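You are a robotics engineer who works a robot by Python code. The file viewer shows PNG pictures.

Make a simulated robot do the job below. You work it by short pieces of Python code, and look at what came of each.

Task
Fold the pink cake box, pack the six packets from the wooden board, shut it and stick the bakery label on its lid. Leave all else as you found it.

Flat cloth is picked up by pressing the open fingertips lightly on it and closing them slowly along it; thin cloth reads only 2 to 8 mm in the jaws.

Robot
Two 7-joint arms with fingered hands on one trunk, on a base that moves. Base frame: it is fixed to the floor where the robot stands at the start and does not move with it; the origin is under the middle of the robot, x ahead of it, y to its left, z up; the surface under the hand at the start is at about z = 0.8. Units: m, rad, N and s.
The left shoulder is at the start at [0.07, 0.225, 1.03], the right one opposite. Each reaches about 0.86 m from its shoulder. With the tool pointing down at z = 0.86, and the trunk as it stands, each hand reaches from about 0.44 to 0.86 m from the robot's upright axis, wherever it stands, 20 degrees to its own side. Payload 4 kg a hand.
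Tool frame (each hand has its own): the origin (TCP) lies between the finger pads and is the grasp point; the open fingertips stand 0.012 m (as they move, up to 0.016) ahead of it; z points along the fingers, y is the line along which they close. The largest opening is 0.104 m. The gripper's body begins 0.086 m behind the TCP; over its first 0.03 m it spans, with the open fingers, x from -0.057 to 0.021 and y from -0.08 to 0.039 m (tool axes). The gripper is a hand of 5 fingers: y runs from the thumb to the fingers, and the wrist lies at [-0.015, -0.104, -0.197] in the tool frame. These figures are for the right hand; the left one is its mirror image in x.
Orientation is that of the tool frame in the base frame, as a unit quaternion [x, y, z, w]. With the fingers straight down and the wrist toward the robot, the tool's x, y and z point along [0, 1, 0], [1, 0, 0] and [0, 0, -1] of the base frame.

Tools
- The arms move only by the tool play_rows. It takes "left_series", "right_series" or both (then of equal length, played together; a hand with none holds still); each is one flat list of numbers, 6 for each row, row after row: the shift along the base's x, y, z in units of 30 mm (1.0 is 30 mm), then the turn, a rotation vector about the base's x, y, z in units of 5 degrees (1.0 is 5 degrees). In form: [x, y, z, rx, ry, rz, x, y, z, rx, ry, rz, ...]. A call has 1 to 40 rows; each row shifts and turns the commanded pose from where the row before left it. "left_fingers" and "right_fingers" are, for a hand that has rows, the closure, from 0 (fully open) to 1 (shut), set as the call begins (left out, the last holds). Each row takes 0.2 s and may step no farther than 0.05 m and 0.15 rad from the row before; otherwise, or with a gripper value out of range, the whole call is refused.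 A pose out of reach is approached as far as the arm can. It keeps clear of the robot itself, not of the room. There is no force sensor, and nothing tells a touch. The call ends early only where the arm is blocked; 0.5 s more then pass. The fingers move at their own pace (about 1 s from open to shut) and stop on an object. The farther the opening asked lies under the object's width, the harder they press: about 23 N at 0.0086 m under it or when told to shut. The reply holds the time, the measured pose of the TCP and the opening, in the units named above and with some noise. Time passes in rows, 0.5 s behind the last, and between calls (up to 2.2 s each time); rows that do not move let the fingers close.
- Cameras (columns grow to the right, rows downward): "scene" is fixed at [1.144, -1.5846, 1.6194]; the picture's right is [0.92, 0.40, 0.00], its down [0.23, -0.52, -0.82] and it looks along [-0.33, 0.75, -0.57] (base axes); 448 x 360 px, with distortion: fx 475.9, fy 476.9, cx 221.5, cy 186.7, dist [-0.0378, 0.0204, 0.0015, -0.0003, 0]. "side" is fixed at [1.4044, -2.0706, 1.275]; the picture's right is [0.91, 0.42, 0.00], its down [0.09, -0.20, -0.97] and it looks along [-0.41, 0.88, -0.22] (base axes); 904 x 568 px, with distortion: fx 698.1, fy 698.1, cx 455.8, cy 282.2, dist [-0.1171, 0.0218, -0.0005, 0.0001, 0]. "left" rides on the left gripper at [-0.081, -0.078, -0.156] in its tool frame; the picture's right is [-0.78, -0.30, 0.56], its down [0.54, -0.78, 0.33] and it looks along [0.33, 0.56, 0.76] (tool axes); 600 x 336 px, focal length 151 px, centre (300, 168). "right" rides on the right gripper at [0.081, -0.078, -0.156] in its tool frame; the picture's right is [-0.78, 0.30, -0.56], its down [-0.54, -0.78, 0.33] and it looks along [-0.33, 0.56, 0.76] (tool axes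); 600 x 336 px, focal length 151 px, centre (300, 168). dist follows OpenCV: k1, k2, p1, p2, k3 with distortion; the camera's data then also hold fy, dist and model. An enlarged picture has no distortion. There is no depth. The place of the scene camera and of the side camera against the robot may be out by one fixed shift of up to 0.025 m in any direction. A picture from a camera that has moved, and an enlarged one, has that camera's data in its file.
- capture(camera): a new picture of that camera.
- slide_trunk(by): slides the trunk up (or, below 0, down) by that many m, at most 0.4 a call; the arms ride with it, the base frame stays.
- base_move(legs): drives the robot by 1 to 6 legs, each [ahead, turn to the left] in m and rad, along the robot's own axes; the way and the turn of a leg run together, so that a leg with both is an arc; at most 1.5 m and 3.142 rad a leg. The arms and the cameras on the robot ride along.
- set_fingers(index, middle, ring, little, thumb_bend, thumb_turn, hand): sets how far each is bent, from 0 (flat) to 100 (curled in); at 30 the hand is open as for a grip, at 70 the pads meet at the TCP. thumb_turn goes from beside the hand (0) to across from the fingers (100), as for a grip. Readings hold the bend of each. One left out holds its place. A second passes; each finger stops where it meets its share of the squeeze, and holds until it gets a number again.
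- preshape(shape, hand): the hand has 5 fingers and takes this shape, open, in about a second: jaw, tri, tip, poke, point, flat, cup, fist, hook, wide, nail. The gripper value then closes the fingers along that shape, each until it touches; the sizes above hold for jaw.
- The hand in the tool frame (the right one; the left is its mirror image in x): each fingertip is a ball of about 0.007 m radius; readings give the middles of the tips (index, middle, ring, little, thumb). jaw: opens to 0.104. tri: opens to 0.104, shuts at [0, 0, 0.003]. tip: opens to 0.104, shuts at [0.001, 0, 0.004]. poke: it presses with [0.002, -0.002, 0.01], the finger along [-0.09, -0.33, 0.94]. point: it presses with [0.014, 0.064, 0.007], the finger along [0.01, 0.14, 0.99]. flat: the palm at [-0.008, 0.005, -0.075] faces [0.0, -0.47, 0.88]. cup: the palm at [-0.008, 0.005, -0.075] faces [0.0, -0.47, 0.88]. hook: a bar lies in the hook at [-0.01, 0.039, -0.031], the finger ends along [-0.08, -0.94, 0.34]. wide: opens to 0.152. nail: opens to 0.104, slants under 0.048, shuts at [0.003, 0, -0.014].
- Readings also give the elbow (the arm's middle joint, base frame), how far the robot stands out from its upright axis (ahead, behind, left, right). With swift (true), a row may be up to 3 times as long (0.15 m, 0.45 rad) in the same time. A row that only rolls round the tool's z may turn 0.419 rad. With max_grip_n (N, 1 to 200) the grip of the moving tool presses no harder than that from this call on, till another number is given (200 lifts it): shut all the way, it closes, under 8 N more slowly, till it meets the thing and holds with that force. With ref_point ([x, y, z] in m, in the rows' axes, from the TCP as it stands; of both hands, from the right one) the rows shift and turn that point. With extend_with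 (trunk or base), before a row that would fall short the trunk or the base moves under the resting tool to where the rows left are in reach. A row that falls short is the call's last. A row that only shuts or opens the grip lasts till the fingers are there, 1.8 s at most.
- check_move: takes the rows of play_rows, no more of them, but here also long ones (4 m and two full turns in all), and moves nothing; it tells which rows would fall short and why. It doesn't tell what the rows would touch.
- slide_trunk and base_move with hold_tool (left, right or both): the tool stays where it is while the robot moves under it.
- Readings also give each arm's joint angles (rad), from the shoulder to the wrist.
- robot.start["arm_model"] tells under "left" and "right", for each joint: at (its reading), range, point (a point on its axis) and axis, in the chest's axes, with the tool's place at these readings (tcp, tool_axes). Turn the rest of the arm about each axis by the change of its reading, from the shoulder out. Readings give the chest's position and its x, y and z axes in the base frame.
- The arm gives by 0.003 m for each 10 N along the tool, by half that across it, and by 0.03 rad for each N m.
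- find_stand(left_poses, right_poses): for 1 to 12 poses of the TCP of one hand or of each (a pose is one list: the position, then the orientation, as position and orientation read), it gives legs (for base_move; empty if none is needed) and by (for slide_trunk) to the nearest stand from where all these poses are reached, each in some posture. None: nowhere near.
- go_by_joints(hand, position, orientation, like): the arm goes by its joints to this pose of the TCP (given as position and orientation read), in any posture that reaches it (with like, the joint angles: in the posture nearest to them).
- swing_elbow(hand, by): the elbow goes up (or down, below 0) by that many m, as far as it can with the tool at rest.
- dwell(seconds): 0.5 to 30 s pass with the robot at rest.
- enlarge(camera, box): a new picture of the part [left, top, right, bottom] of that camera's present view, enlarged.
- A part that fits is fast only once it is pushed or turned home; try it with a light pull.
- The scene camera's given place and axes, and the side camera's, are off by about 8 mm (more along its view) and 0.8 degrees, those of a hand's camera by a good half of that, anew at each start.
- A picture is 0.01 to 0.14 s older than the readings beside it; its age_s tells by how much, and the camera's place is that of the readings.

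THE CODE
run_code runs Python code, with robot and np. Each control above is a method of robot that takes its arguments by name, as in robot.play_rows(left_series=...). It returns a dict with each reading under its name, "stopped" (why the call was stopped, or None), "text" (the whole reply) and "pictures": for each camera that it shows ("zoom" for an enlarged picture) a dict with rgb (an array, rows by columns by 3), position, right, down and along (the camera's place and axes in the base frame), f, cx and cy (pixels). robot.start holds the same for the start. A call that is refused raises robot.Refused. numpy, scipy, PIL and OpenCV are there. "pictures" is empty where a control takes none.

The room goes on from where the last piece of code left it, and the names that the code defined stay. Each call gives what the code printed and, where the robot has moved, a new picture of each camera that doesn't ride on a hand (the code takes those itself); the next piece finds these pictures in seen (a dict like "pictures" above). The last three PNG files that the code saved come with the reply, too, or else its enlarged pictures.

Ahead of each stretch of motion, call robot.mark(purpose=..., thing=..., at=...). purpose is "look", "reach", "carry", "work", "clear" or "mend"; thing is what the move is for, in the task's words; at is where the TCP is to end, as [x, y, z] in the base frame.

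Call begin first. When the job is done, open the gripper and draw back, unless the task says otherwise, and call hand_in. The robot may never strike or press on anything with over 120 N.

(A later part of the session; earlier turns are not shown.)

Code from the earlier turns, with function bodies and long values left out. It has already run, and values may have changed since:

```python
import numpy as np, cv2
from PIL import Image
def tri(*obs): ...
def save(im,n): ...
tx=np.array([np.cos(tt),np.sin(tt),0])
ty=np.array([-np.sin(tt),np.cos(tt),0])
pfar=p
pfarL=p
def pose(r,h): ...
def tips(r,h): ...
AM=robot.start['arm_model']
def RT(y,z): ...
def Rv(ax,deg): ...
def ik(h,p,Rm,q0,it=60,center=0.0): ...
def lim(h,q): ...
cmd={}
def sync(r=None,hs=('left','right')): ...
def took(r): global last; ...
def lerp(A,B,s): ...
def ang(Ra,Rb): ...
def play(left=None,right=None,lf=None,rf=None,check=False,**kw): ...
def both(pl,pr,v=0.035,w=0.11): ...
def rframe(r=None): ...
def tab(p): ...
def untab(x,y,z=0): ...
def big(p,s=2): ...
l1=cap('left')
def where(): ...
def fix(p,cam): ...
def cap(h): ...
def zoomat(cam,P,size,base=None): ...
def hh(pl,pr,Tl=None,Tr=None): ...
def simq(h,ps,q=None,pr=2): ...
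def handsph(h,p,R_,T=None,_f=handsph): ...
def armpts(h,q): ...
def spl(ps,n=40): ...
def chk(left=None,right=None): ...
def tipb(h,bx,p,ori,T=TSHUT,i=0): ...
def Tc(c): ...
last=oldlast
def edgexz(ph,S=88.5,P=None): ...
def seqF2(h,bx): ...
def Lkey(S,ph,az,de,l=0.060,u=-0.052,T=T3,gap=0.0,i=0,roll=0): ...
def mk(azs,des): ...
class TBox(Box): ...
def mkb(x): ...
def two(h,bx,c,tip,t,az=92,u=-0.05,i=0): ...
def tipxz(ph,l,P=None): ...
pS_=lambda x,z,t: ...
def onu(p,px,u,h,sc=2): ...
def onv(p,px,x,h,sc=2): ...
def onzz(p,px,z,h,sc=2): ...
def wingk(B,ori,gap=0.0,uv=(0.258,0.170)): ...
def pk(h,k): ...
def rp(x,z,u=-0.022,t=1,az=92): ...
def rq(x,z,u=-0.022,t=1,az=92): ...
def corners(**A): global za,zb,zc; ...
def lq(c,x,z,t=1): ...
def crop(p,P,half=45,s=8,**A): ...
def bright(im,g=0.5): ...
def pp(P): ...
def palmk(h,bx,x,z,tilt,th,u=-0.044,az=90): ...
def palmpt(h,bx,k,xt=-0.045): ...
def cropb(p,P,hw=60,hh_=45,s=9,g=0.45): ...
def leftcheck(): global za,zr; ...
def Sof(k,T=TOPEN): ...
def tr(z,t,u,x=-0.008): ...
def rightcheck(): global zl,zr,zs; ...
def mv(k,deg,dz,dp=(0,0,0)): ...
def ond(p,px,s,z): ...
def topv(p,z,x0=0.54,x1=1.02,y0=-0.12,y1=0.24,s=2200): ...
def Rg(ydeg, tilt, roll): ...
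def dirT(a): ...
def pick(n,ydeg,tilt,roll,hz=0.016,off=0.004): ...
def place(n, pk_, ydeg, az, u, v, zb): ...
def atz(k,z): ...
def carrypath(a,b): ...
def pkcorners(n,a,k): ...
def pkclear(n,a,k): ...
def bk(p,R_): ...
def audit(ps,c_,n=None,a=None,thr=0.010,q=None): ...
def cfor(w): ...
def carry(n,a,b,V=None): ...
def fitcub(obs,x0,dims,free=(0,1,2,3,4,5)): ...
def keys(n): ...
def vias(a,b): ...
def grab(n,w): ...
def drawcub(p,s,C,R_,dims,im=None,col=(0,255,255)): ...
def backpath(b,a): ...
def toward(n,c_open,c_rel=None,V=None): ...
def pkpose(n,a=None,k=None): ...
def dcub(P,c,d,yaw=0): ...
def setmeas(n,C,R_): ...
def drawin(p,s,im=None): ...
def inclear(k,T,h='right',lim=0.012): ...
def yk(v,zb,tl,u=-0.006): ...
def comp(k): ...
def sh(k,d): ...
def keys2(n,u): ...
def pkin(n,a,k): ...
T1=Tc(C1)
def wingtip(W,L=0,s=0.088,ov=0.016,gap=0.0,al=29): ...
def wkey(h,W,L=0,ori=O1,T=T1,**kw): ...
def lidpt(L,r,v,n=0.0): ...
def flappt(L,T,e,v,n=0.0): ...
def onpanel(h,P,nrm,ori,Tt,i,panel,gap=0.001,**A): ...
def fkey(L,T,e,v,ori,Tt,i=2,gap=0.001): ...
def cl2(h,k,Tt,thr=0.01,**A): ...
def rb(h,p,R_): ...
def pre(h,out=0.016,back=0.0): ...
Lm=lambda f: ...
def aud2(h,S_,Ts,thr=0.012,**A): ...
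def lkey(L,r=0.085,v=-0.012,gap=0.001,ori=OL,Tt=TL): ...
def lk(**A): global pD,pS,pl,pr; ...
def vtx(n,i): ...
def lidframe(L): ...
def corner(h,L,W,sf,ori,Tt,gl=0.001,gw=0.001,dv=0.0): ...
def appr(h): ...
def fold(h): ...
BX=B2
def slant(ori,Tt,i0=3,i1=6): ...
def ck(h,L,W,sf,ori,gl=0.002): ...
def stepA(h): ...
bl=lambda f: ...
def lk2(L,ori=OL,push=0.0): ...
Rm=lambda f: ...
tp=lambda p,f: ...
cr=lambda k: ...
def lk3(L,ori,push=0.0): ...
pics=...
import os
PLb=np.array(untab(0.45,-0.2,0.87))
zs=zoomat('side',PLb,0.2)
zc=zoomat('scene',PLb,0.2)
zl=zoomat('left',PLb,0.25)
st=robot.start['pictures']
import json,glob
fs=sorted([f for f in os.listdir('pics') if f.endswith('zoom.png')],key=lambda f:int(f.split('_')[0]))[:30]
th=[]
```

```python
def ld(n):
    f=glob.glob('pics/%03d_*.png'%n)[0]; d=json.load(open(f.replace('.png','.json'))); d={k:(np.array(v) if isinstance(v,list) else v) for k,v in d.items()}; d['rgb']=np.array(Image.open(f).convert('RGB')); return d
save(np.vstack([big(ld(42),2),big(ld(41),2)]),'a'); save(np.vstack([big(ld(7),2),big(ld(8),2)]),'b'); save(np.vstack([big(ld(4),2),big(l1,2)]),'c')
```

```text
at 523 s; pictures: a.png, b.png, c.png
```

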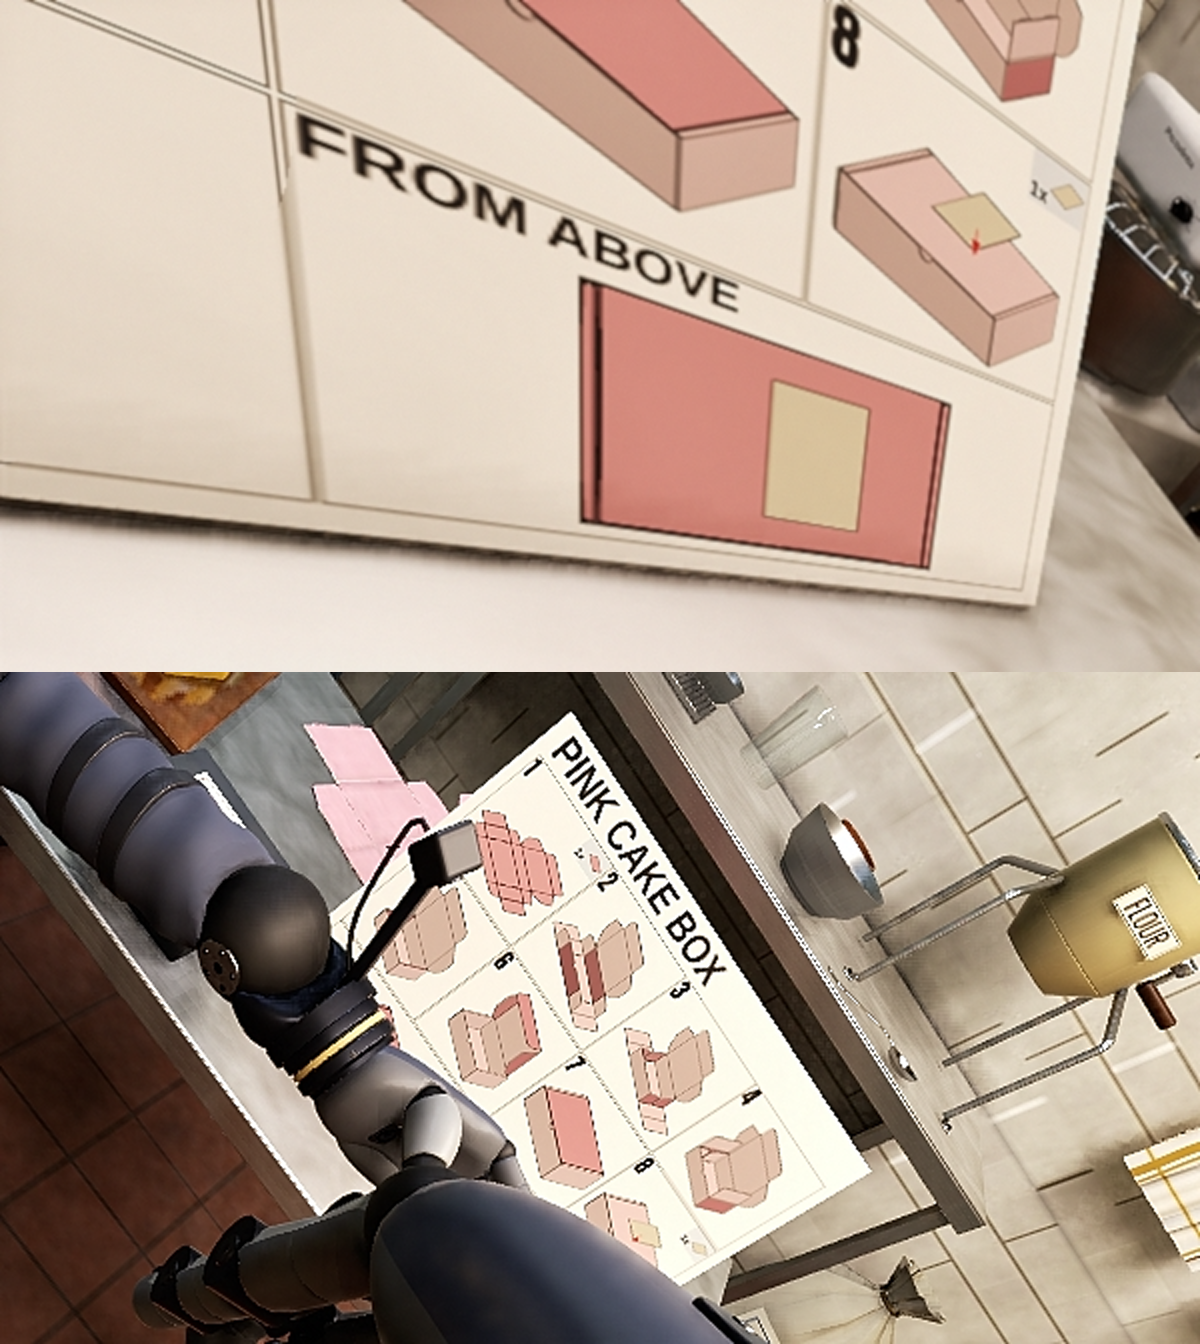

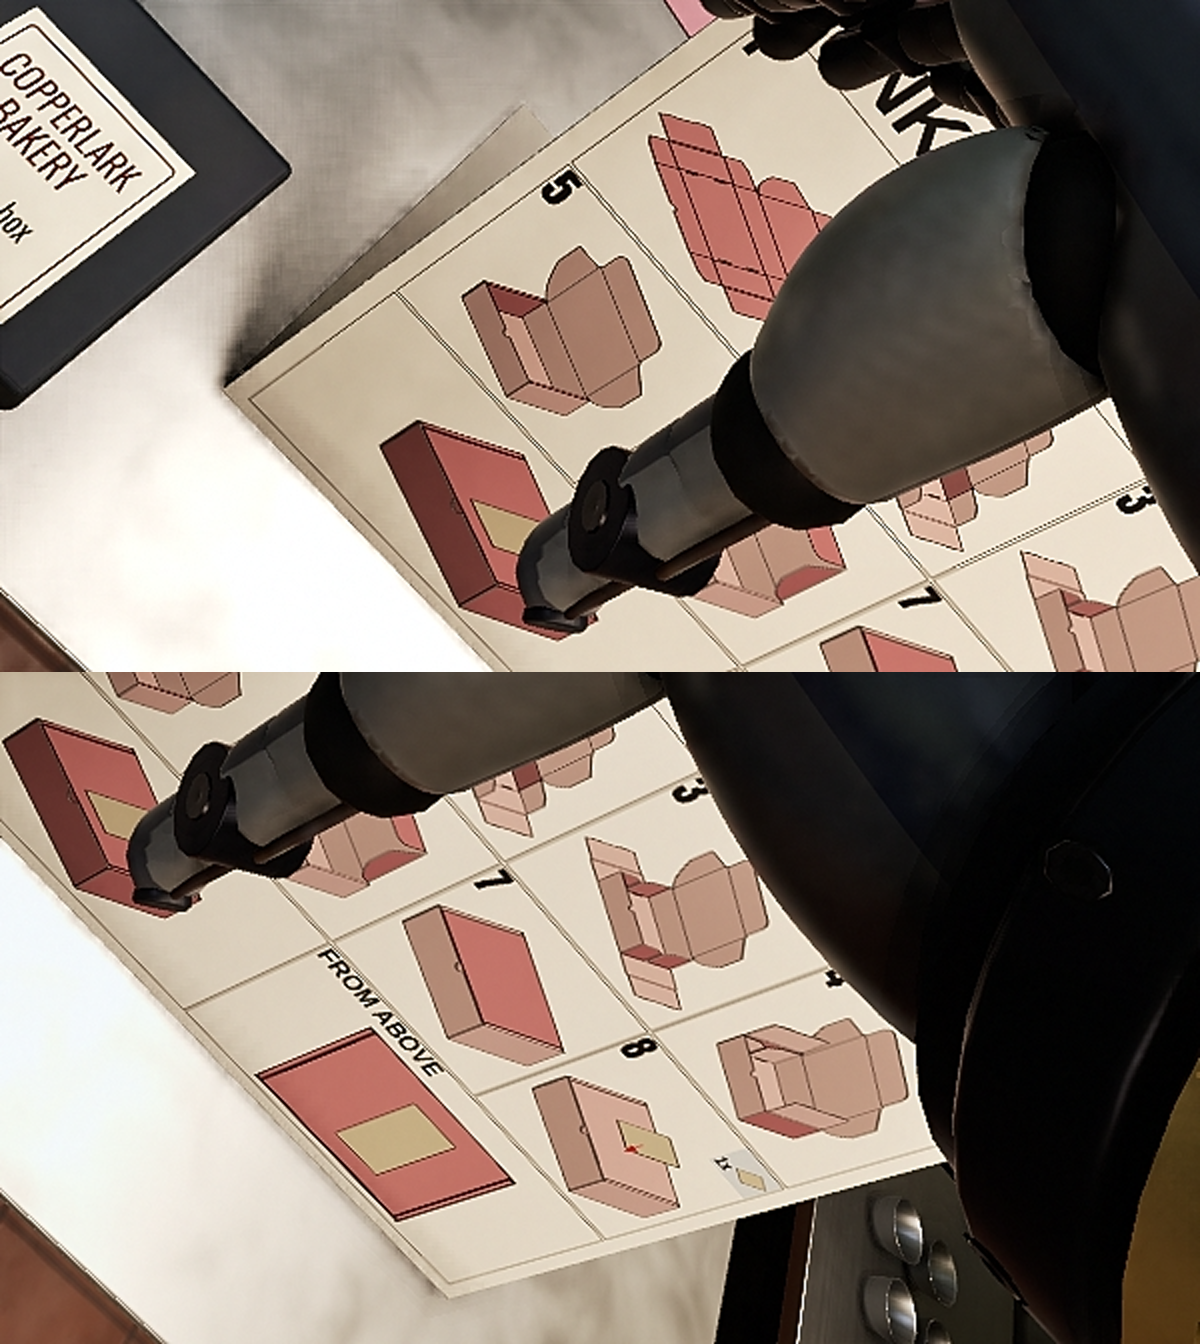

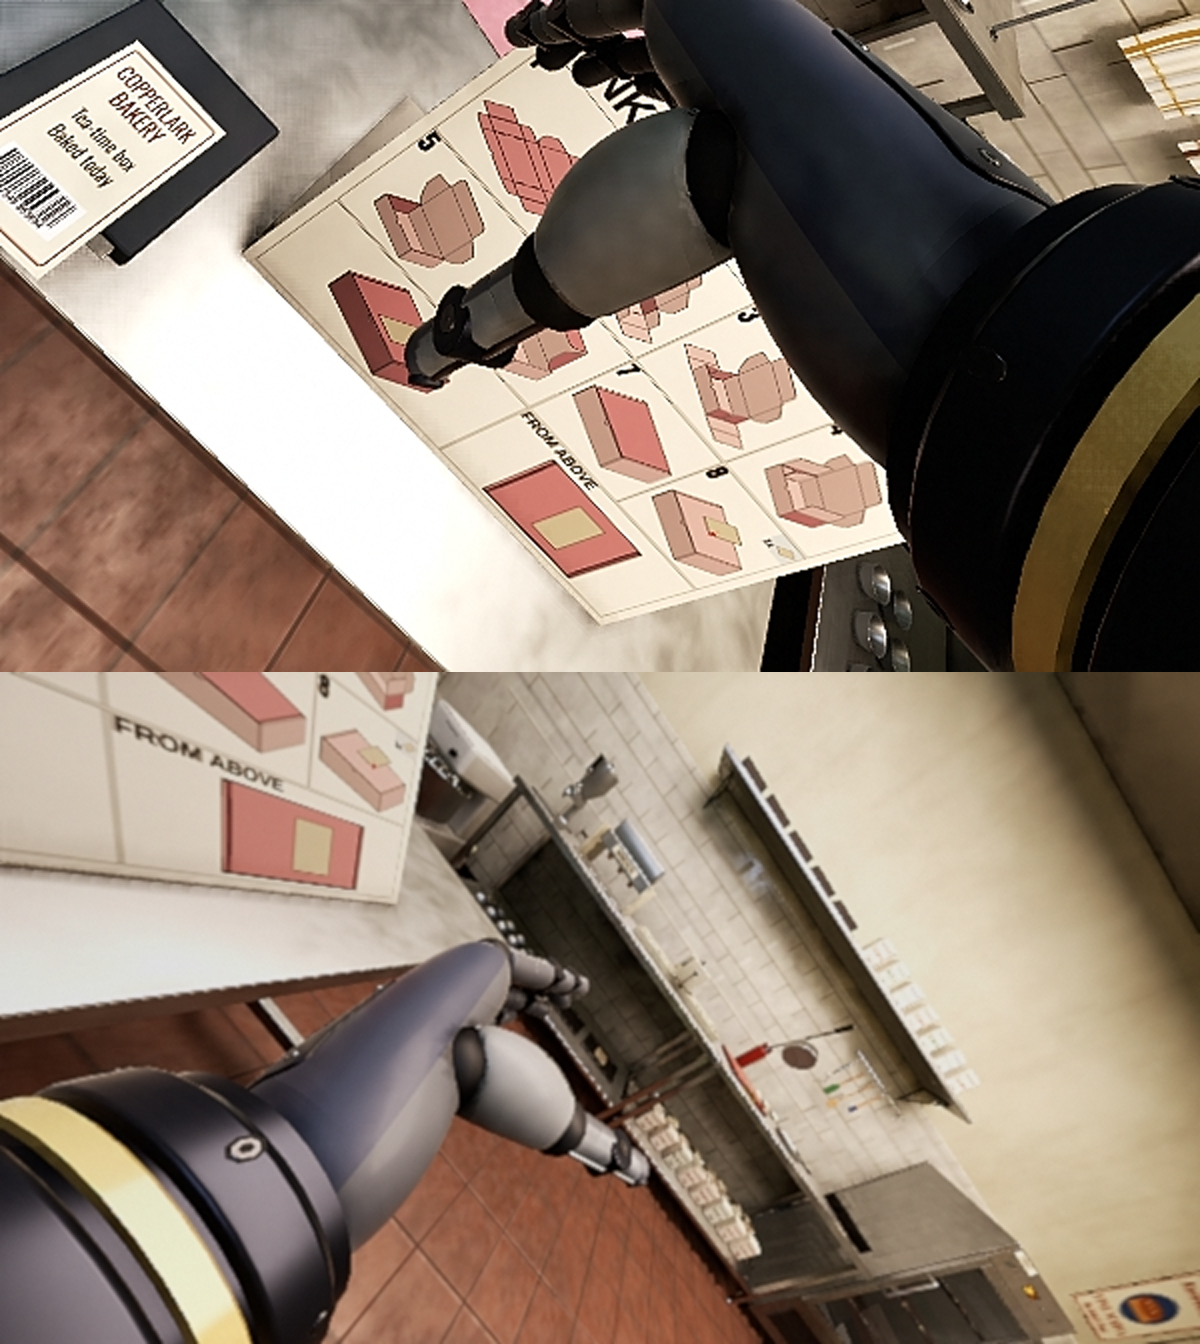

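```python
Hm=cv2.getPerspectiveTransform(np.float32([(581,278),(950,404),(929,568),(581,522)]),np.float32([(-0.1325,0.085),(0.1325,0.085),(0.1325,-0.085),(-0.1325,-0.085)]))
print(cv2.perspectiveTransform(np.float32([[(773,379),(871,408),(857,532),(763,515)]]),Hm).round(4))
p4=fix(ld(4),'right'); s0=fix(st['right'],'right')
save(cv2.resize(s0['rgb'][135:235,135:255],None,fx=9,fy=9,interpolation=cv2.INTER_CUBIC),'a')
# dispenser corners: side view (zs) against the start view
def tr(*o): 
    P,res=tri(*[(p,(np.array(px,float)-(s-1)/2)/s) for p,s,px in o]); return np.r_[tab(P),P[2]].round(4),np.round(res,4)
print('label far right',tr((zs,1,(468,303)),(p4,2,(225,132))))
print('disp top far right',tr((zs,1,(473,320)),(p4,2,(279,131))))
print('disp top far left',tr((zs,1,(656,283)),(p4,2,(158,0))))
print('disp bottom',tab(ond(zs,(476,470),1,0.8)),tab(ond(zs,(658,428),1,0.8)))
```

```text
[[[-0.018  0.058]
  [ 0.06   0.058]
  [ 0.058 -0.059]
  [-0.019 -0.058]]]
label far right (array([ 0.507, -0.239,  0.875]), array([0., 0.]))
disp top far right (array([ 0.534, -0.259,  0.873]), array([0.001, 0.001]))
disp top far left (array([ 0.535, -0.145,  0.874]), array([0.002, 0.002]))
disp bottom [ 0.531 -0.256] [ 0.529 -0.138]
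at 523 s; pictures: a.png
```

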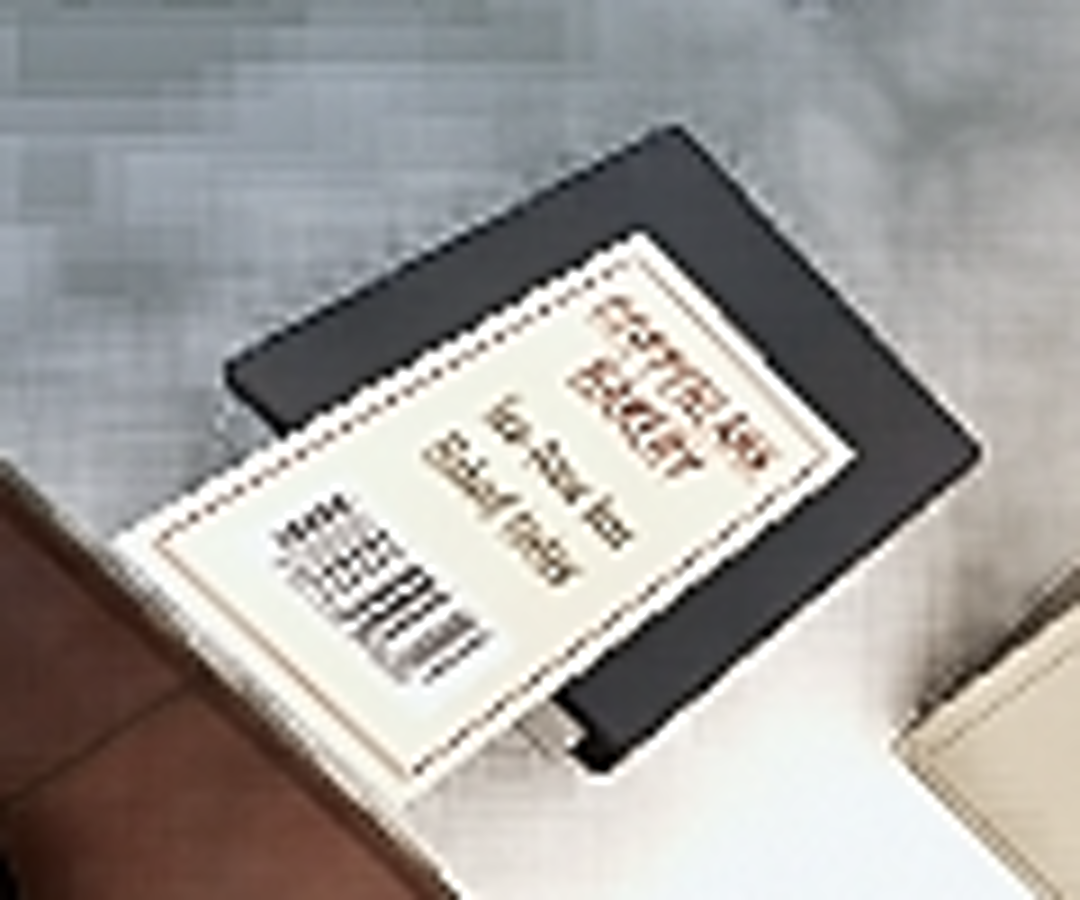

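```python
f9=lambda px,z_: np.round(tab(ond(s0,(np.array(px)-4)/9+135,1,z_)),4)
for nm,px in (('far-left',(640,230)),('far-right',(857,455)),('near-left',(112,543)),('near-right',(402,808)),('disp near-left',(222,368)),('disp near-right',(600,778)),('lip',(575,755)),('lip2',(545,700))): print(nm,f9(px,0.875))
# pictures whose view holds the label's free end, by distance and zoom
Pq=np.array(untab(0.40,-0.2,0.875)); out=[]
for f in glob.glob('pics/*.json'):
    d=json.load(open(f)); 
    try:
        pos=np.array(d['position']); v=Pq-pos; zc_=v@np.array(d['along'])
        if zc_<0.05: continue
        x=d['cx']+d['f']*(v@np.array(d['right']))/zc_; y=d['cy']+d['f']*(v@np.array(d['down']))/zc_
        if 20<x<580 and 20<y<316 and tab(pos)[0]<0.6: out.append((round(d['f']/zc_),f,np.round(tab(pos),2).tolist(),round(pos[2],2),round(x),round(y)))
    except Exception as e: pass
for o_ in sorted(out)[::-1][:12]: print(o_)
```

```text
far-left [ 0.508 -0.161]
far-right [ 0.508 -0.239]
near-left [ 0.392 -0.163]
near-right [ 0.393 -0.239]
disp near-left [ 0.425 -0.143]
disp near-right [ 0.42  -0.261]
lip [ 0.42  -0.254]
lip2 [ 0.423 -0.24 ]
(694, 'pics/041_zoom.json', [-0.27, -0.39], np.float64(1.25), 82, 85)
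(536, 'pics/003_right.json', [0.4, -0.27], np.float64(1.25), 166, 207)
(536, 'pics/000_right.json', [0.4, -0.27], np.float64(1.25), 166, 207)
(217, 'pics/039_right.json', [-0.27, -0.39], np.float64(1.25), 309, 86)
at 523 s; pictures: none, as the robot has not moved
```

```python
print(np.round(AM['left']['range'],2).tolist())
def Rpin(yaw,tilt):   # tool z along table yaw, pitched down by tilt; y up
    d=dirT(yaw); z_=d*np.cos(np.radians(tilt))-np.array([0,0,1.])*np.sin(np.radians(tilt)); y_=d*np.sin(np.radians(tilt))+np.array([0,0,1.])*np.cos(np.radians(tilt))
    return np.c_[np.cross(y_,z_),y_,z_]
def ikS(h,k,S,zc,q0):
    o=np.array(untab(S[0],S[1],0)); Q=Rv([0,0,1],S[2]-19.2)
    q,e,pts=ik(h,Q.T@(k[0]-o)-[0,0,zc],Q.T@k[1],q0,center=0.1,it=80); W_=o+(pts+[0,0,zc])@Q.T
    return q,e,np.r_[tab(W_[3]),W_[3][2]].round(2),(pts[3]+[0,0,zc]).round(2),(Q.T@(k[0]-o)).round(2)
ql=np.array(last['left_joint angles']); qr=np.array(last['right_joint angles'])
kp=(np.array(untab(0.403,-0.2,0.875)),Rpin(0,0))
UY=BX.yaw+19.2; kq=(BX.W((-0.043,-0.02,0.0765+0.031)),Rpin(UY,18))
for S,zc in (((-0.07,-0.5,35),1.15),((-0.07,-0.5,35),1.05),((-0.12,-0.5,30),1.1),((-0.15,-0.45,20),1.1),((-0.2,-0.5,30),1.15)):
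    q,e,el,elr,tr_=ikS('left',kp,S,zc,ql); print('pick',S,zc,q.round(2),round(e,3),round(lim('left',q),2),el,elr,tr_)
kpr=tipb('right',BX,(0.03,0.02,0.085),(105,58,0),Tc(0.6),0)
for S,zc in (((1.45,-0.36,190),1.15),((1.45,-0.36,190),1.1),((1.48,-0.33,185),1.1),((1.48,-0.33,178),1.1),((1.45,-0.3,180),1.15)):
    q,e,el,elr,tr_=ikS('left',kq,S,zc,ql); print('place',S,zc,q.round(2),round(e,3),round(lim('left',q),2),el,elr,tr_)
    q,e,el,elr,tr_=ikS('right',kpr,S,zc,qr); print('   press',q.round(2),round(e,3),round(lim('right',q),2),el,elr,tr_)
```

```text
[[-1.15, 2.97], [-0.4, 2.57], [-2.57, 2.57], [0.03, 2.51], [-2.86, 2.86], [-2.01, 2.01], [-3.0, 3.0]]
pick (-0.07, -0.5, 35) 1.15 [ 0.72  0.42 -1.57  1.36 -1.88 -1.2   2.65] 0.0 0.35 [-0.04 -0.06  0.92] [0.28 0.34 0.92] [ 0.56 -0.03  0.87]
pick (-0.07, -0.5, 35) 1.05 [ 0.75  0.52 -1.4   1.69 -1.77 -0.96  2.46] 0.0 0.54 [-0.06 -0.04  0.84] [0.27 0.37 0.84] [ 0.56 -0.03  0.87]
pick (-0.12, -0.5, 30) 1.1 [ 0.76  0.46 -1.45  1.44 -1.8  -1.09  2.57] 0.0 0.43 [-0.05 -0.05  0.88] [0.28 0.35 0.88] [ 0.6  -0.    0.88]
pick (-0.15, -0.45, 20) 1.1 [ 0.65  0.51 -1.31  1.51 -1.78 -1.1   2.42] 0.0 0.58 [-0.04 -0.02  0.87] [0.25 0.37 0.87] [0.61 0.05 0.87]
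pick (-0.2, -0.5, 30) 1.15 [ 0.86  0.15 -1.58  0.84 -1.8  -1.21  2.85] 0.0 0.15 [-0.05 -0.12  0.94] [0.32 0.25 0.94] [ 0.67 -0.04  0.88]
place (1.45, -0.36, 190) 1.15 [ 0.37  0.1  -1.15  1.65 -1.52 -0.77  1.71] 0.0 0.5 [ 1.3  -0.63  0.85] [0.2  0.24 0.85] [ 0.52 -0.14  0.91]
   press [ 1.04  0.93 -1.06  1.69  1.45 -0.98 -0.28] 0.0 0.82 [1.11 0.07 1.05] [ 0.26 -0.48  1.05] [ 0.57 -0.2   0.89]
place (1.45, -0.36, 190) 1.1 [ 0.3   0.03 -1.01  1.78 -1.39 -0.64  1.46] 0.0 0.43 [ 1.31 -0.61  0.79] [0.18 0.22 0.79] [ 0.52 -0.14  0.91]
   press [ 1.13  0.93 -1.03  1.72  1.5  -1.08 -0.24] 0.0 0.8 [1.11 0.07 1.02] [ 0.26 -0.48  1.02] [ 0.57 -0.2   0.89]
place (1.48, -0.33, 185) 1.1 [ 0.23  0.06 -0.79  1.82 -1.4  -0.49  1.44] 0.0 0.47 [ 1.34 -0.58  0.78] [0.16 0.23 0.78] [ 0.56 -0.07  0.91]
   press [ 1.21  0.66 -1.07  1.48  1.46 -1.11 -0.29] 0.0 0.89 [1.12 0.05 1.01] [ 0.33 -0.41  1.01] [ 0.62 -0.12  0.89]
place (1.48, -0.33, 178) 1.1 [ 0.01 -0.08 -0.49  1.91 -1.47 -0.25  1.3 ] 0.0 0.32 [ 1.38 -0.52  0.77] [0.09 0.19 0.77] [ 0.57 -0.    0.91]
   press [ 1.25  0.46 -1.1   1.34  1.45 -1.13 -0.37] 0.0 0.86 [1.13 0.04 1.01] [ 0.36 -0.35  1.01] [ 0.63 -0.04  0.89]
place (1.45, -0.3, 180) 1.15 [ 0.19  0.34 -0.9   1.89 -1.54 -0.72  1.72] 0.0 0.63 [ 1.31 -0.62  0.84] [0.14 0.32 0.84] [0.54 0.01 0.91]
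   press [ 1.15  0.51 -1.15  1.49  1.34 -1.03 -0.24] 0.0 0.91 [1.11 0.07 1.04] [ 0.34 -0.37  1.04] [ 0.6  -0.04  0.89]
at 523 s; pictures: none, as the robot has not moved
```

```python
pd0=cap('side')
for nm,px in (('barrel table leg',(178,426)),('its other leg',(81,359)),('own near-end leg',(172,566)),('wall leg near',(472,478)),('wall leg far',(611,540))): print(nm,np.round(tab(ond(pd0,px,1,0.0)),2))
for nm,px in (('barrel top corner',(150,227)),('barrel top corner2',(288,212))): print(nm,np.round(tab(ond(pd0,px,1,0.9)),2),np.round(tab(ond(pd0,px,1,0.85)),2))
S1=(-0.12,-0.47,28.0); ZC1=1.12
def torobot(k,S,zc):
    # the pose that becomes k once the robot stands at S with its chest at zc
    o1=np.array(untab(S[0],S[1],zc)); Q1=Rv([0,0,1],S[2]-19.2); o,Q=rframe(); o=o+[0,0,last['chest position'][2]]
    return (o+Q@Q1.T@(k[0]-o1),Q@Q1.T@k[1])
kL=torobot((np.array(untab(0.403-0.085,-0.2,0.875)),Rpin(0,0)),S1,ZC1)
yv=dirT(28+58); RR=RT(yv,[0,0,-1])@Rv([1,0,0],-4)
kR=torobot((np.array(untab(0.355,-0.41,1.01)),RR),S1,ZC1)
print(BX.loc(kL[0]),BX.loc(kR[0]),np.degrees(ang(cmd['left'][1],kL[1])),np.degrees(ang(cmd['right'][1],kR[1])))
l0=cmd['left']; r0=cmd['right']
SL=spl([l0,(lerp(l0,kL,0.5)[0]+[0,0,0.015],lerp(l0,kL,0.45)[1]),kL],50); SR=spl([r0,(lerp(r0,kR,0.5)[0]+BX.R@np.array([0.02,-0.04,0]),lerp(r0,kR,0.5)[1]),kR],50)
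PL,PR=both(SL,SR,0.04,0.135); print(len(PL),chk(PL,PR)); print(aud2('left',SL,[Tc(0.3),Tc(0.6)],0.03),aud2('right',SR,[T1],0.03)); print(min(hh(a_,b_,Tc(0.6),Tc(0.6))[0] for a_,b_ in zip(PL,PR)))
print('left min x',min((handsph('left',*k,Tc(0.5))[0]@tx).min() for k in SL))
simq('left',PL,pr=3); simq('right',PR,pr=5)
```

```text
barrel table leg [-0.8  -0.31]
its other leg [-2.07 -0.32]
own near-end leg [ 0.17 -0.78]
wall leg near [0.43 0.26]
wall leg far [1.03 0.27]
barrel top corner [-0.68 -0.4 ] [-1.04 -0.25]
barrel top corner2 [-0.68  0.24] [-1.04  0.47]
[0.1   0.008 0.272] [ 0.039 -0.196  0.407] 97.38789944148063 39.228716016702094
14 right hand would fall short: row 3, 4, 5, 6, 7, 8, 9, 10, 11, 12, 13, 14 (row 3: joint 4 at its end (1 is at the shoulder); short by 0.006 m and 0.017 rad; another posture of the arm reaches the last pose; with extend_with the robot looks for a place from whic
{} {}
189
left min x 0.7463013102878757
0 [ 0.18  0.9  -0.49  2.22 -1.98  1.13  2.72] 0.0 0.28 elb [0.125 0.477 1.112] wr [0.348 0.267 1.165] 0.321
3 [-0.08  0.57 -0.14  2.26 -2.05  1.04  2.51] 0.0 0.25 elb [0.066 0.4   1.038] wr [0.326 0.273 1.151] 0.309
6 [-0.2   0.31 -0.07  2.21 -1.95  0.77  2.2 ] 0.0 0.3 elb [0.028 0.325 1.006] wr [0.313 0.255 1.107] 0.324
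9 [-0.19  0.36 -0.29  2.04 -1.07  0.28  1.29] 0.0 0.47 elb [0.031 0.335 1.009] wr [0.315 0.215 1.044] 0.368
12 [-0.15  0.05 -0.27  1.76 -0.37  0.6   0.43] 0.0 0.45 elb [0.041 0.235 0.989] wr [0.34  0.151 0.979] 0.44
13 [-0.11  0.07 -0.33  1.69 -0.17  0.66  0.25] 0.0 0.47 elb [0.054 0.24  0.989] wr [0.346 0.139 0.969] 0.454
0 [-0.18  1.01 -1.18  2.41 -1.1  -0.75  1.44] 0.0 0.1 elb [ 0.042 -0.494  1.128] wr [ 0.114 -0.2    1.057] 0.267
5 [ 0.22  1.4  -0.94  2.49 -0.   -0.55  1.01] 0.077 0.02 elb [ 0.097 -0.547  1.251] wr [ 0.242 -0.288  1.16 ] 0.242
10 [ 0.86  1.27 -0.77  2.37  1.42 -0.97  0.1 ] 0.0 0.15 elb [ 0.164 -0.535  1.256] wr [ 0.342 -0.29   1.324] 0.28
13 [ 1.22  1.08 -0.87  2.14  1.64 -1.27  0.01] 0.0 0.37 elb [ 0.232 -0.509  1.273] wr [ 0.398 -0.278  1.398] 0.342
at 523 s; pictures: scene, side
```

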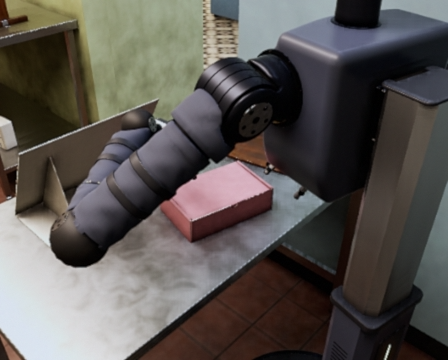

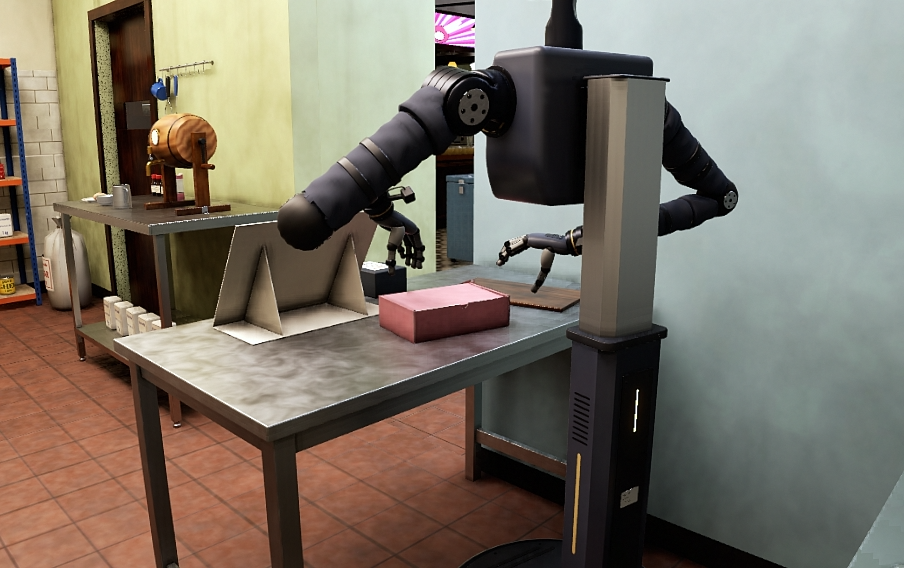

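```python
kR=torobot((np.array(untab(0.365,-0.42,0.975)),RR),S1,ZC1)
SR=spl([r0,bk((-0.06,-0.165,0.165),lerp(r0,kR,0.2)[1]),bk((0.015,-0.195,0.25),lerp(r0,kR,0.6)[1]),kR],50)
PL,PR=both(SL,SR,0.04,0.135); t=chk(PL,PR); print(len(PL),t,aud2('right',SR,[T1,Tc(0.6)],0.03),BX.loc(kR[0]))
if 'every row' in t:
    robot.mark(purpose='clear',thing='shut box',at=kL[0].round(3).tolist())
    play(PL,PR,lf=0.6,rf=0.6); print(last['stands out'],where(),last['chest position'])
```

```text
14 every row is in reach {} [ 0.044 -0.21   0.372]
left pos [ 0.625 -0.537  1.075] err mm [0.  0.9 1.1] rot [ 0.3  0.1 -0. ] w 0.0403 q [ 0.22  0.48 -0.93  1.69 -2.28 -0.87  2.64] elb [ 0.766 -1.013  1.026]
right pos [ 0.793 -0.385  1.174] err mm [2.7 0.2 0.3] rot [-0.2  0.2  0.1] w 0.042 q [ 1.44  1.21 -1.26  2.14  1.69 -1.04 -0.09] elb [ 1.18  -0.223  1.308]
[0.539, 0.27, 0.443, 0.599] (array([ 1.276, -0.378]), np.float64(167.8893935922428)) [1.081, -0.7763, 1.3184]
at 527 s; pictures: scene, side
```

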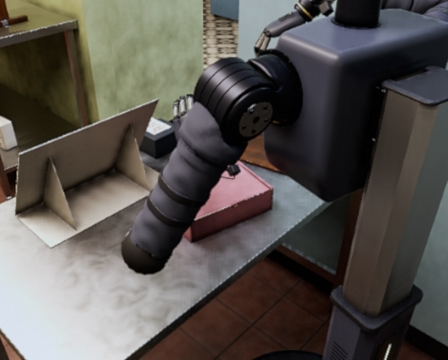

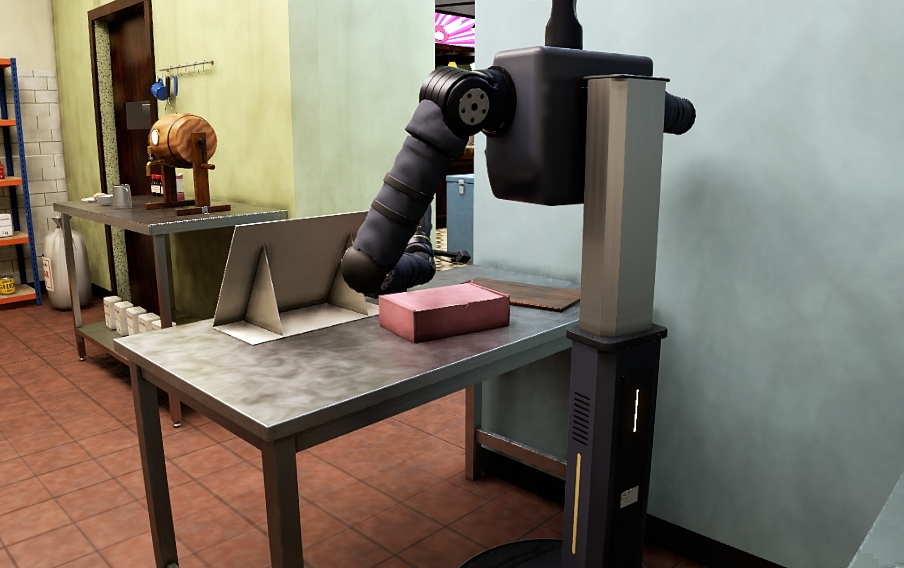

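```python
def simlegs(legs,S=None):
    (x,y),h=(where() if S is None else ((S[0],S[1]),S[2])); h=np.radians(h); tr_=[]
    for a_,t_ in legs:
        for i in range(40):
            x+=a_/40*np.cos(h+t_/80); y+=a_/40*np.sin(h+t_/80); h+=t_/40; tr_.append((x,y,h))
        print('  ->',round(x,3),round(y,3),round(np.degrees(h)%360,1))
    return np.array(tr_)
def sweep(tr_,dz=0.0):
    o,Q=rframe(); P=[];r=[]
    for h in('left','right'):
        a_,b_=armpts(h,np.array(last[h+'_joint angles'])); c_,d_,_=handsph(h,*pose(last,h)); P+=[a_,c_]; r+=[b_,d_]
    P=(np.vstack(P)-o)@Q+[0,0,dz]; r=np.concatenate(r); res={}
    obs={'stand':((0.47,-0.73,0.8),(0.64,-0.30,1.08)),'table':((0.39,-0.94,0.7),(1.068,0.31,0.88)),'wall':((0.3,0.31,0),(3,1,3)),'far table':((1.9,-1.6,0),(2.6,0.3,0.95)),'barrel table':((-2.1,-0.38,0),(-0.75,0.35,1.3))}
    for x,y,h in tr_:
        W_=np.c_[x+P[:,0]*np.cos(h)-P[:,1]*np.sin(h),y+P[:,0]*np.sin(h)+P[:,1]*np.cos(h),P[:,2]]
        for n,(lo,hi) in obs.items():
            d=(np.linalg.norm(np.maximum(np.maximum(np.array(lo)-W_,W_-np.array(hi)),0),axis=1)-r).min(); res[n]=min(res.get(n,9),round(float(d),3))
        for n,c_ in (('leg far',(1.04,-0.91)),('leg near',(0.42,-0.91))): res[n]=min(res.get(n,9),round(float(np.hypot(x-c_[0],y-c_[1])-0.27-0.03),3))
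    return res
hd=where()[1]
legs=[[-0.23,np.radians(270-hd)],[0.70,0],[0.45*np.pi/2,-np.pi/2],[0.68,0],[0.47*np.pi/2,-np.pi/2]]
tr_=simlegs(legs+[[0.39,0],[0.10,-np.radians(62)]]); print(sweep(tr_))
```

```text
-> 1.432 -0.251 270.0
  -> 1.432 -0.951 270.0
  -> 0.982 -1.401 180.0
  -> 0.302 -1.401 180.0
  -> -0.168 -0.931 90.0
  -> -0.168 -0.541 90.0
  -> -0.119 -0.46 28.0
{'stand': 0.108, 'table': 0.047, 'wall': 0.08, 'far table': 0.074, 'barrel table': 0.163, 'leg far': 0.092, 'leg near': 0.191}
at 527 s; pictures: none, as the robot has not moved
```

```python
robot.mark(purpose='reach',thing='bakery label',at=np.array(untab(0.403,-0.2,0.875)).round(3).tolist())
r=took(robot.base_move(legs=legs)); sync(); print(r['stopped'],r['text'][:300]); print(where())
def lastlegs(S,rad):
    # straight, then an arc of radius about rad, then straight, to end at S
    (x,y),h=where(); h=np.radians(h); th=(np.radians(S[2])-h+np.pi)%(2*np.pi)-np.pi; R0=rad*np.sign(th)
    arc=np.array([R0*(np.sin(h+th)-np.sin(h)),-R0*(np.cos(h+th)-np.cos(h))]); A=np.array([[np.cos(h),np.cos(h+th)],[np.sin(h),np.sin(h+th)]])
    s=np.linalg.solve(A,np.array(S[:2])-[x,y]-arc); return [[float(s[0]),0.0],[float(abs(th)*rad),float(th)],[float(s[1]),0.0]]
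for rad in (0.0,0.06,0.1,0.15): print(rad,np.round(lastlegs(S1,rad),3).tolist())
```

```text
None t: 546.2
left_position: [-0.3017, -0.321, 1.0723]
left_orientation: [0.289, 0.644, 0.645, 0.291]
left_gripper_width: 0.0403
left_shape: jaw
left_bend: [54.0, 54.0, 54.0, 54.0, 55.0, 100.0]
left_fingertips: [[-0.0065, 0.0283, 0.0036], [0.0107, 0.0281, 0.005], [0.0277, 0.0277, 0.0004], [0.0424, 0.0298
(array([-0.158, -0.917]), np.float64(89.04899316268262))
0.0 [[0.431, 0.0], [0.0, -1.066], [0.035, 0.0]]
0.06 [[0.395, 0.0], [0.064, -1.066], [-0.001, 0.0]]
0.1 [[0.372, 0.0], [0.107, -1.066], [-0.024, 0.0]]
0.15 [[0.342, 0.0], [0.16, -1.066], [-0.054, 0.0]]
at 546 s; pictures: scene, side
```

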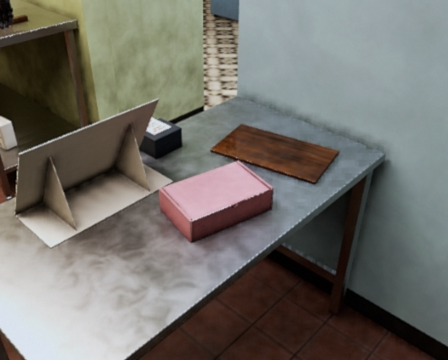

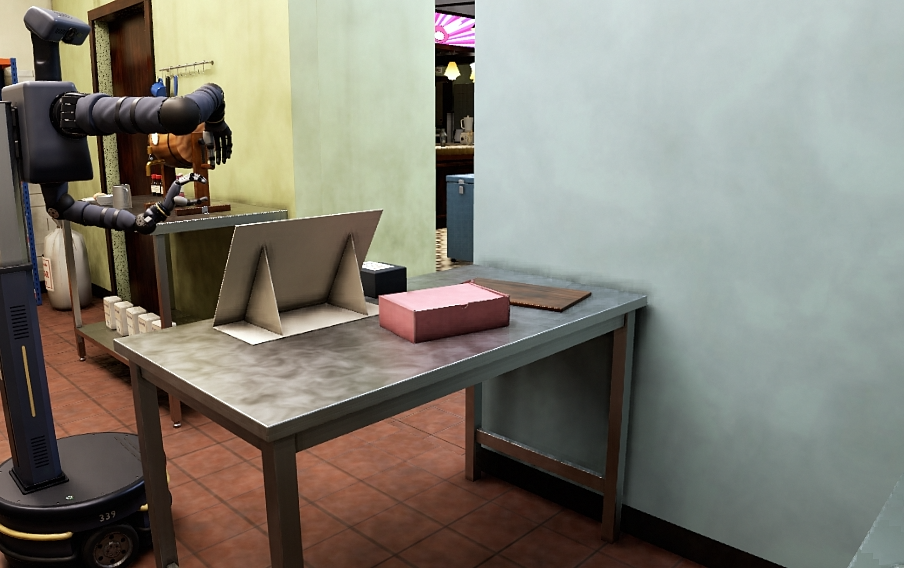

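```python
print(where())
print(S1, ZC1)
```

```text
(array([-0.158, -0.917]), np.float64(89.04899316268262))
(-0.12, -0.47, 28.0) 1.12
at 546 s; pictures: none, as the robot has not moved
```

```python
legs=[[0.395,0],[0.064,-1.066]]
t_=simlegs(legs); print(sweep(t_))
robot.mark(purpose="reach",thing="bakery label",at=[float(x) for x in untab(0.403,-0.20,0.875)])
r=took(robot.base_move(legs=legs)); sync(); print(where(), last['chest position'])
for h in('left','right'): print(h,tab(cmd[h][0]),cmd[h][0][2])
```

```text
-> -0.151 -0.522 89.0
  -> -0.119 -0.47 28.0
{'stand': 0.116, 'table': 0.169, 'wall': 0.373, 'far table': 1.469, 'barrel table': 0.181, 'leg far': 0.897, 'leg near': 0.277}
(array([-0.116, -0.46 ]), np.float64(30.181825301326512)) [-0.2606, -0.3965, 1.3178]
left [ 0.313 -0.175] 1.0726
right [ 0.368 -0.393] 1.1742
at 551 s; pictures: scene, side
```

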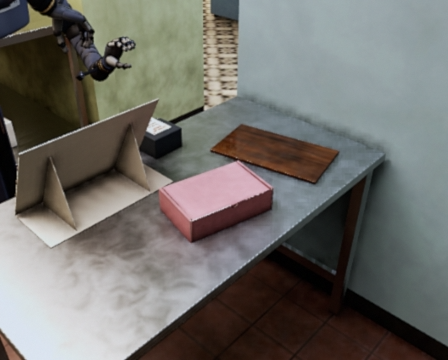

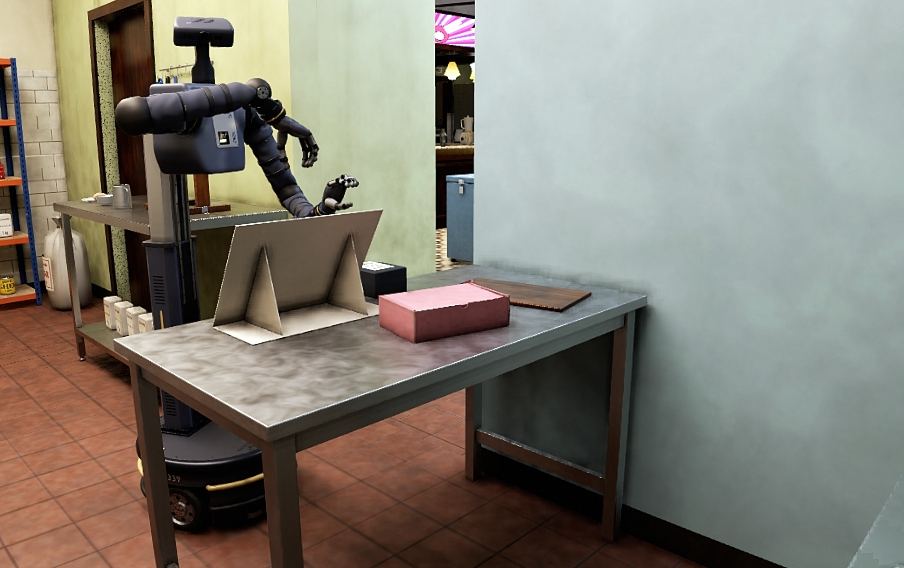

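```python
(x,y),h=where()
print(sweep(np.array([[x,y,np.radians(h)]]),dz=-0.198), sweep(np.array([[x,y,np.radians(h)]]),dz=-0.1))
pl=cap('left'); pr=cap('right')
save(np.vstack([pl['rgb'],pr['rgb']]),'h.png')
```

```text
{'stand': 0.046, 'table': 0.067, 'wall': 0.435, 'far table': 1.48, 'barrel table': 0.522, 'leg far': 0.94, 'leg near': 0.4} {'stand': 0.052, 'table': 0.09, 'wall': 0.435, 'far table': 1.487, 'barrel table': 0.522, 'leg far': 0.94, 'leg near': 0.4}
at 551 s; pictures: h.png.png
```

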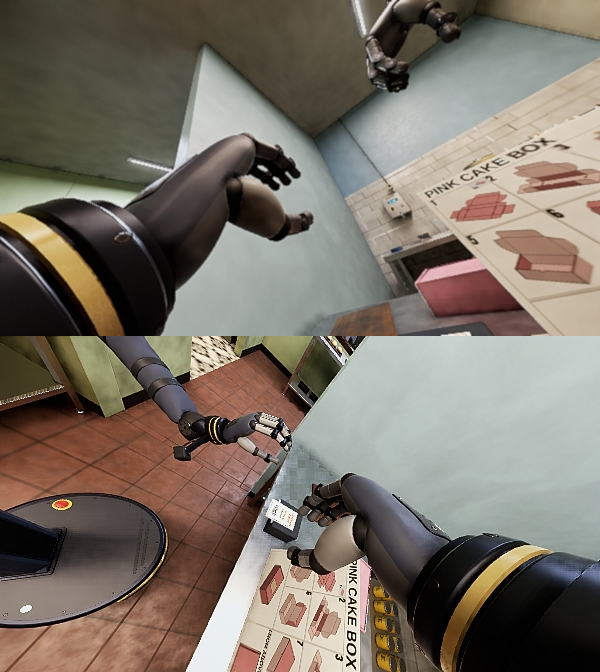

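```python
r=took(robot.slide_trunk(by=-0.198)); sync(); print(where(), last['chest position'])
for h in('left','right'): print(h,tab(cmd[h][0]),cmd[h][0][2], (np.c_[tx,ty,[0,0,1]].T@cmd[h][1]).round(2) if len(tx)==3 else '')
pl=cap('left'); pr=cap('right')
Lc=np.array(untab(0.43,-0.2,0.875))
zl=zoomat('left',Lc,0.3,pl); zr=zoomat('right',Lc,0.25,pr)
save(np.vstack([pl['rgb'],pr['rgb']]),'h'); save(zl['rgb'],'zl'); save(zr['rgb'],'zr')
```

```text
(array([-0.115, -0.46 ]), np.float64(30.18744977943757)) [-0.2598, -0.3964, 1.1209]
left [ 0.315 -0.174] 0.8743 [[-0.04 -0.    1.  ]
 [ 1.    0.    0.04]
 [-0.    1.    0.  ]]
right [ 0.368 -0.394] 0.9775 [[-1.    0.03  0.  ]
 [ 0.03  1.    0.07]
 [-0.    0.07 -1.  ]]
at 554 s; pictures: scene, side, h.png, zl.png, zr.png
```

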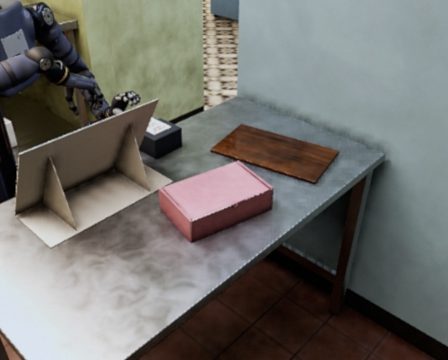

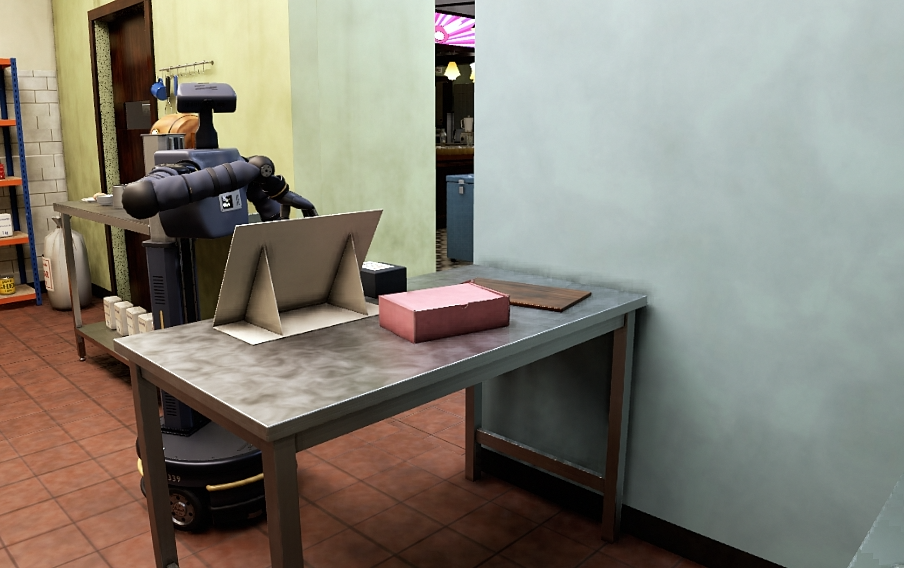

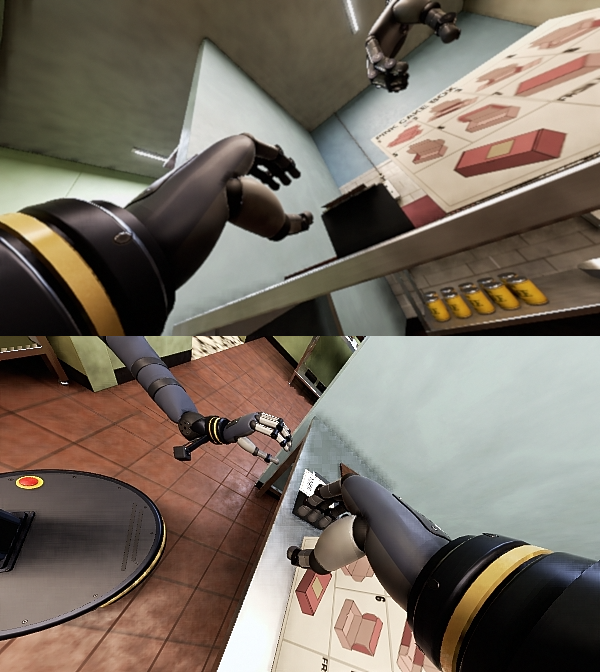

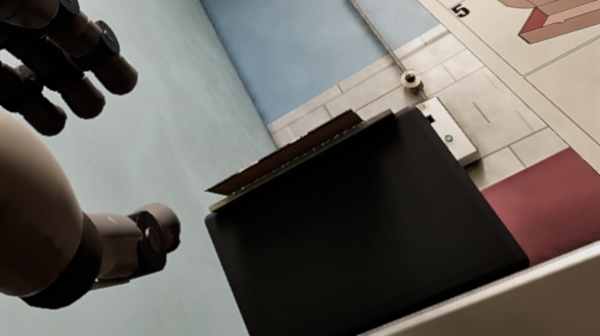

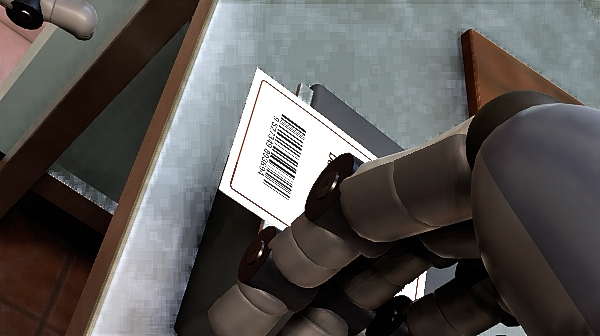

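```python
zl2=zoomat('left',np.array(untab(0.405,-0.2,0.875)),0.12,pl); zr2=zoomat('right',np.array(untab(0.405,-0.2,0.875)),0.12,pr)
save(big(zl2,2),'zl'); save(big(zr2,2),'zr')
print(tr((zl,1,(205,190)),(zr,1,(258,66))), tr((zl,1,(352,109)),(zr,1,(218,188))))
print(last['left_fingertips'], last['left_opening'] if 'left_opening' in last else [k for k in last if 'left' in k])
T=tips(last,'left'); print([np.r_[tab(t),t[2]].round(4) for t in T])
```

```text
(array([ 0.394, -0.163,  0.877]), array([0., 0.])) (array([ 0.394, -0.24 ,  0.876]), array([0., 0.]))
[[-0.0065, 0.0283, 0.0036], [0.0107, 0.0281, 0.005], [0.0277, 0.0277, 0.0004], [0.0424, 0.0298, -0.0117], [0.0004, -0.0288, 0.003]] ['left_position', 'left_orientation', 'left_gripper_width', 'left_shape', 'left_bend', 'left_fingertips', 'left_joint angles', 'left_elbow', 'trunk travel left (down, up)']
[array([ 0.319, -0.181,  0.903]), array([ 0.32 , -0.163,  0.902]), array([ 0.315, -0.146,  0.902]), array([ 0.302, -0.132,  0.904]), array([ 0.318, -0.174,  0.846])]
at 554 s; pictures: zl.png, zr.png
```

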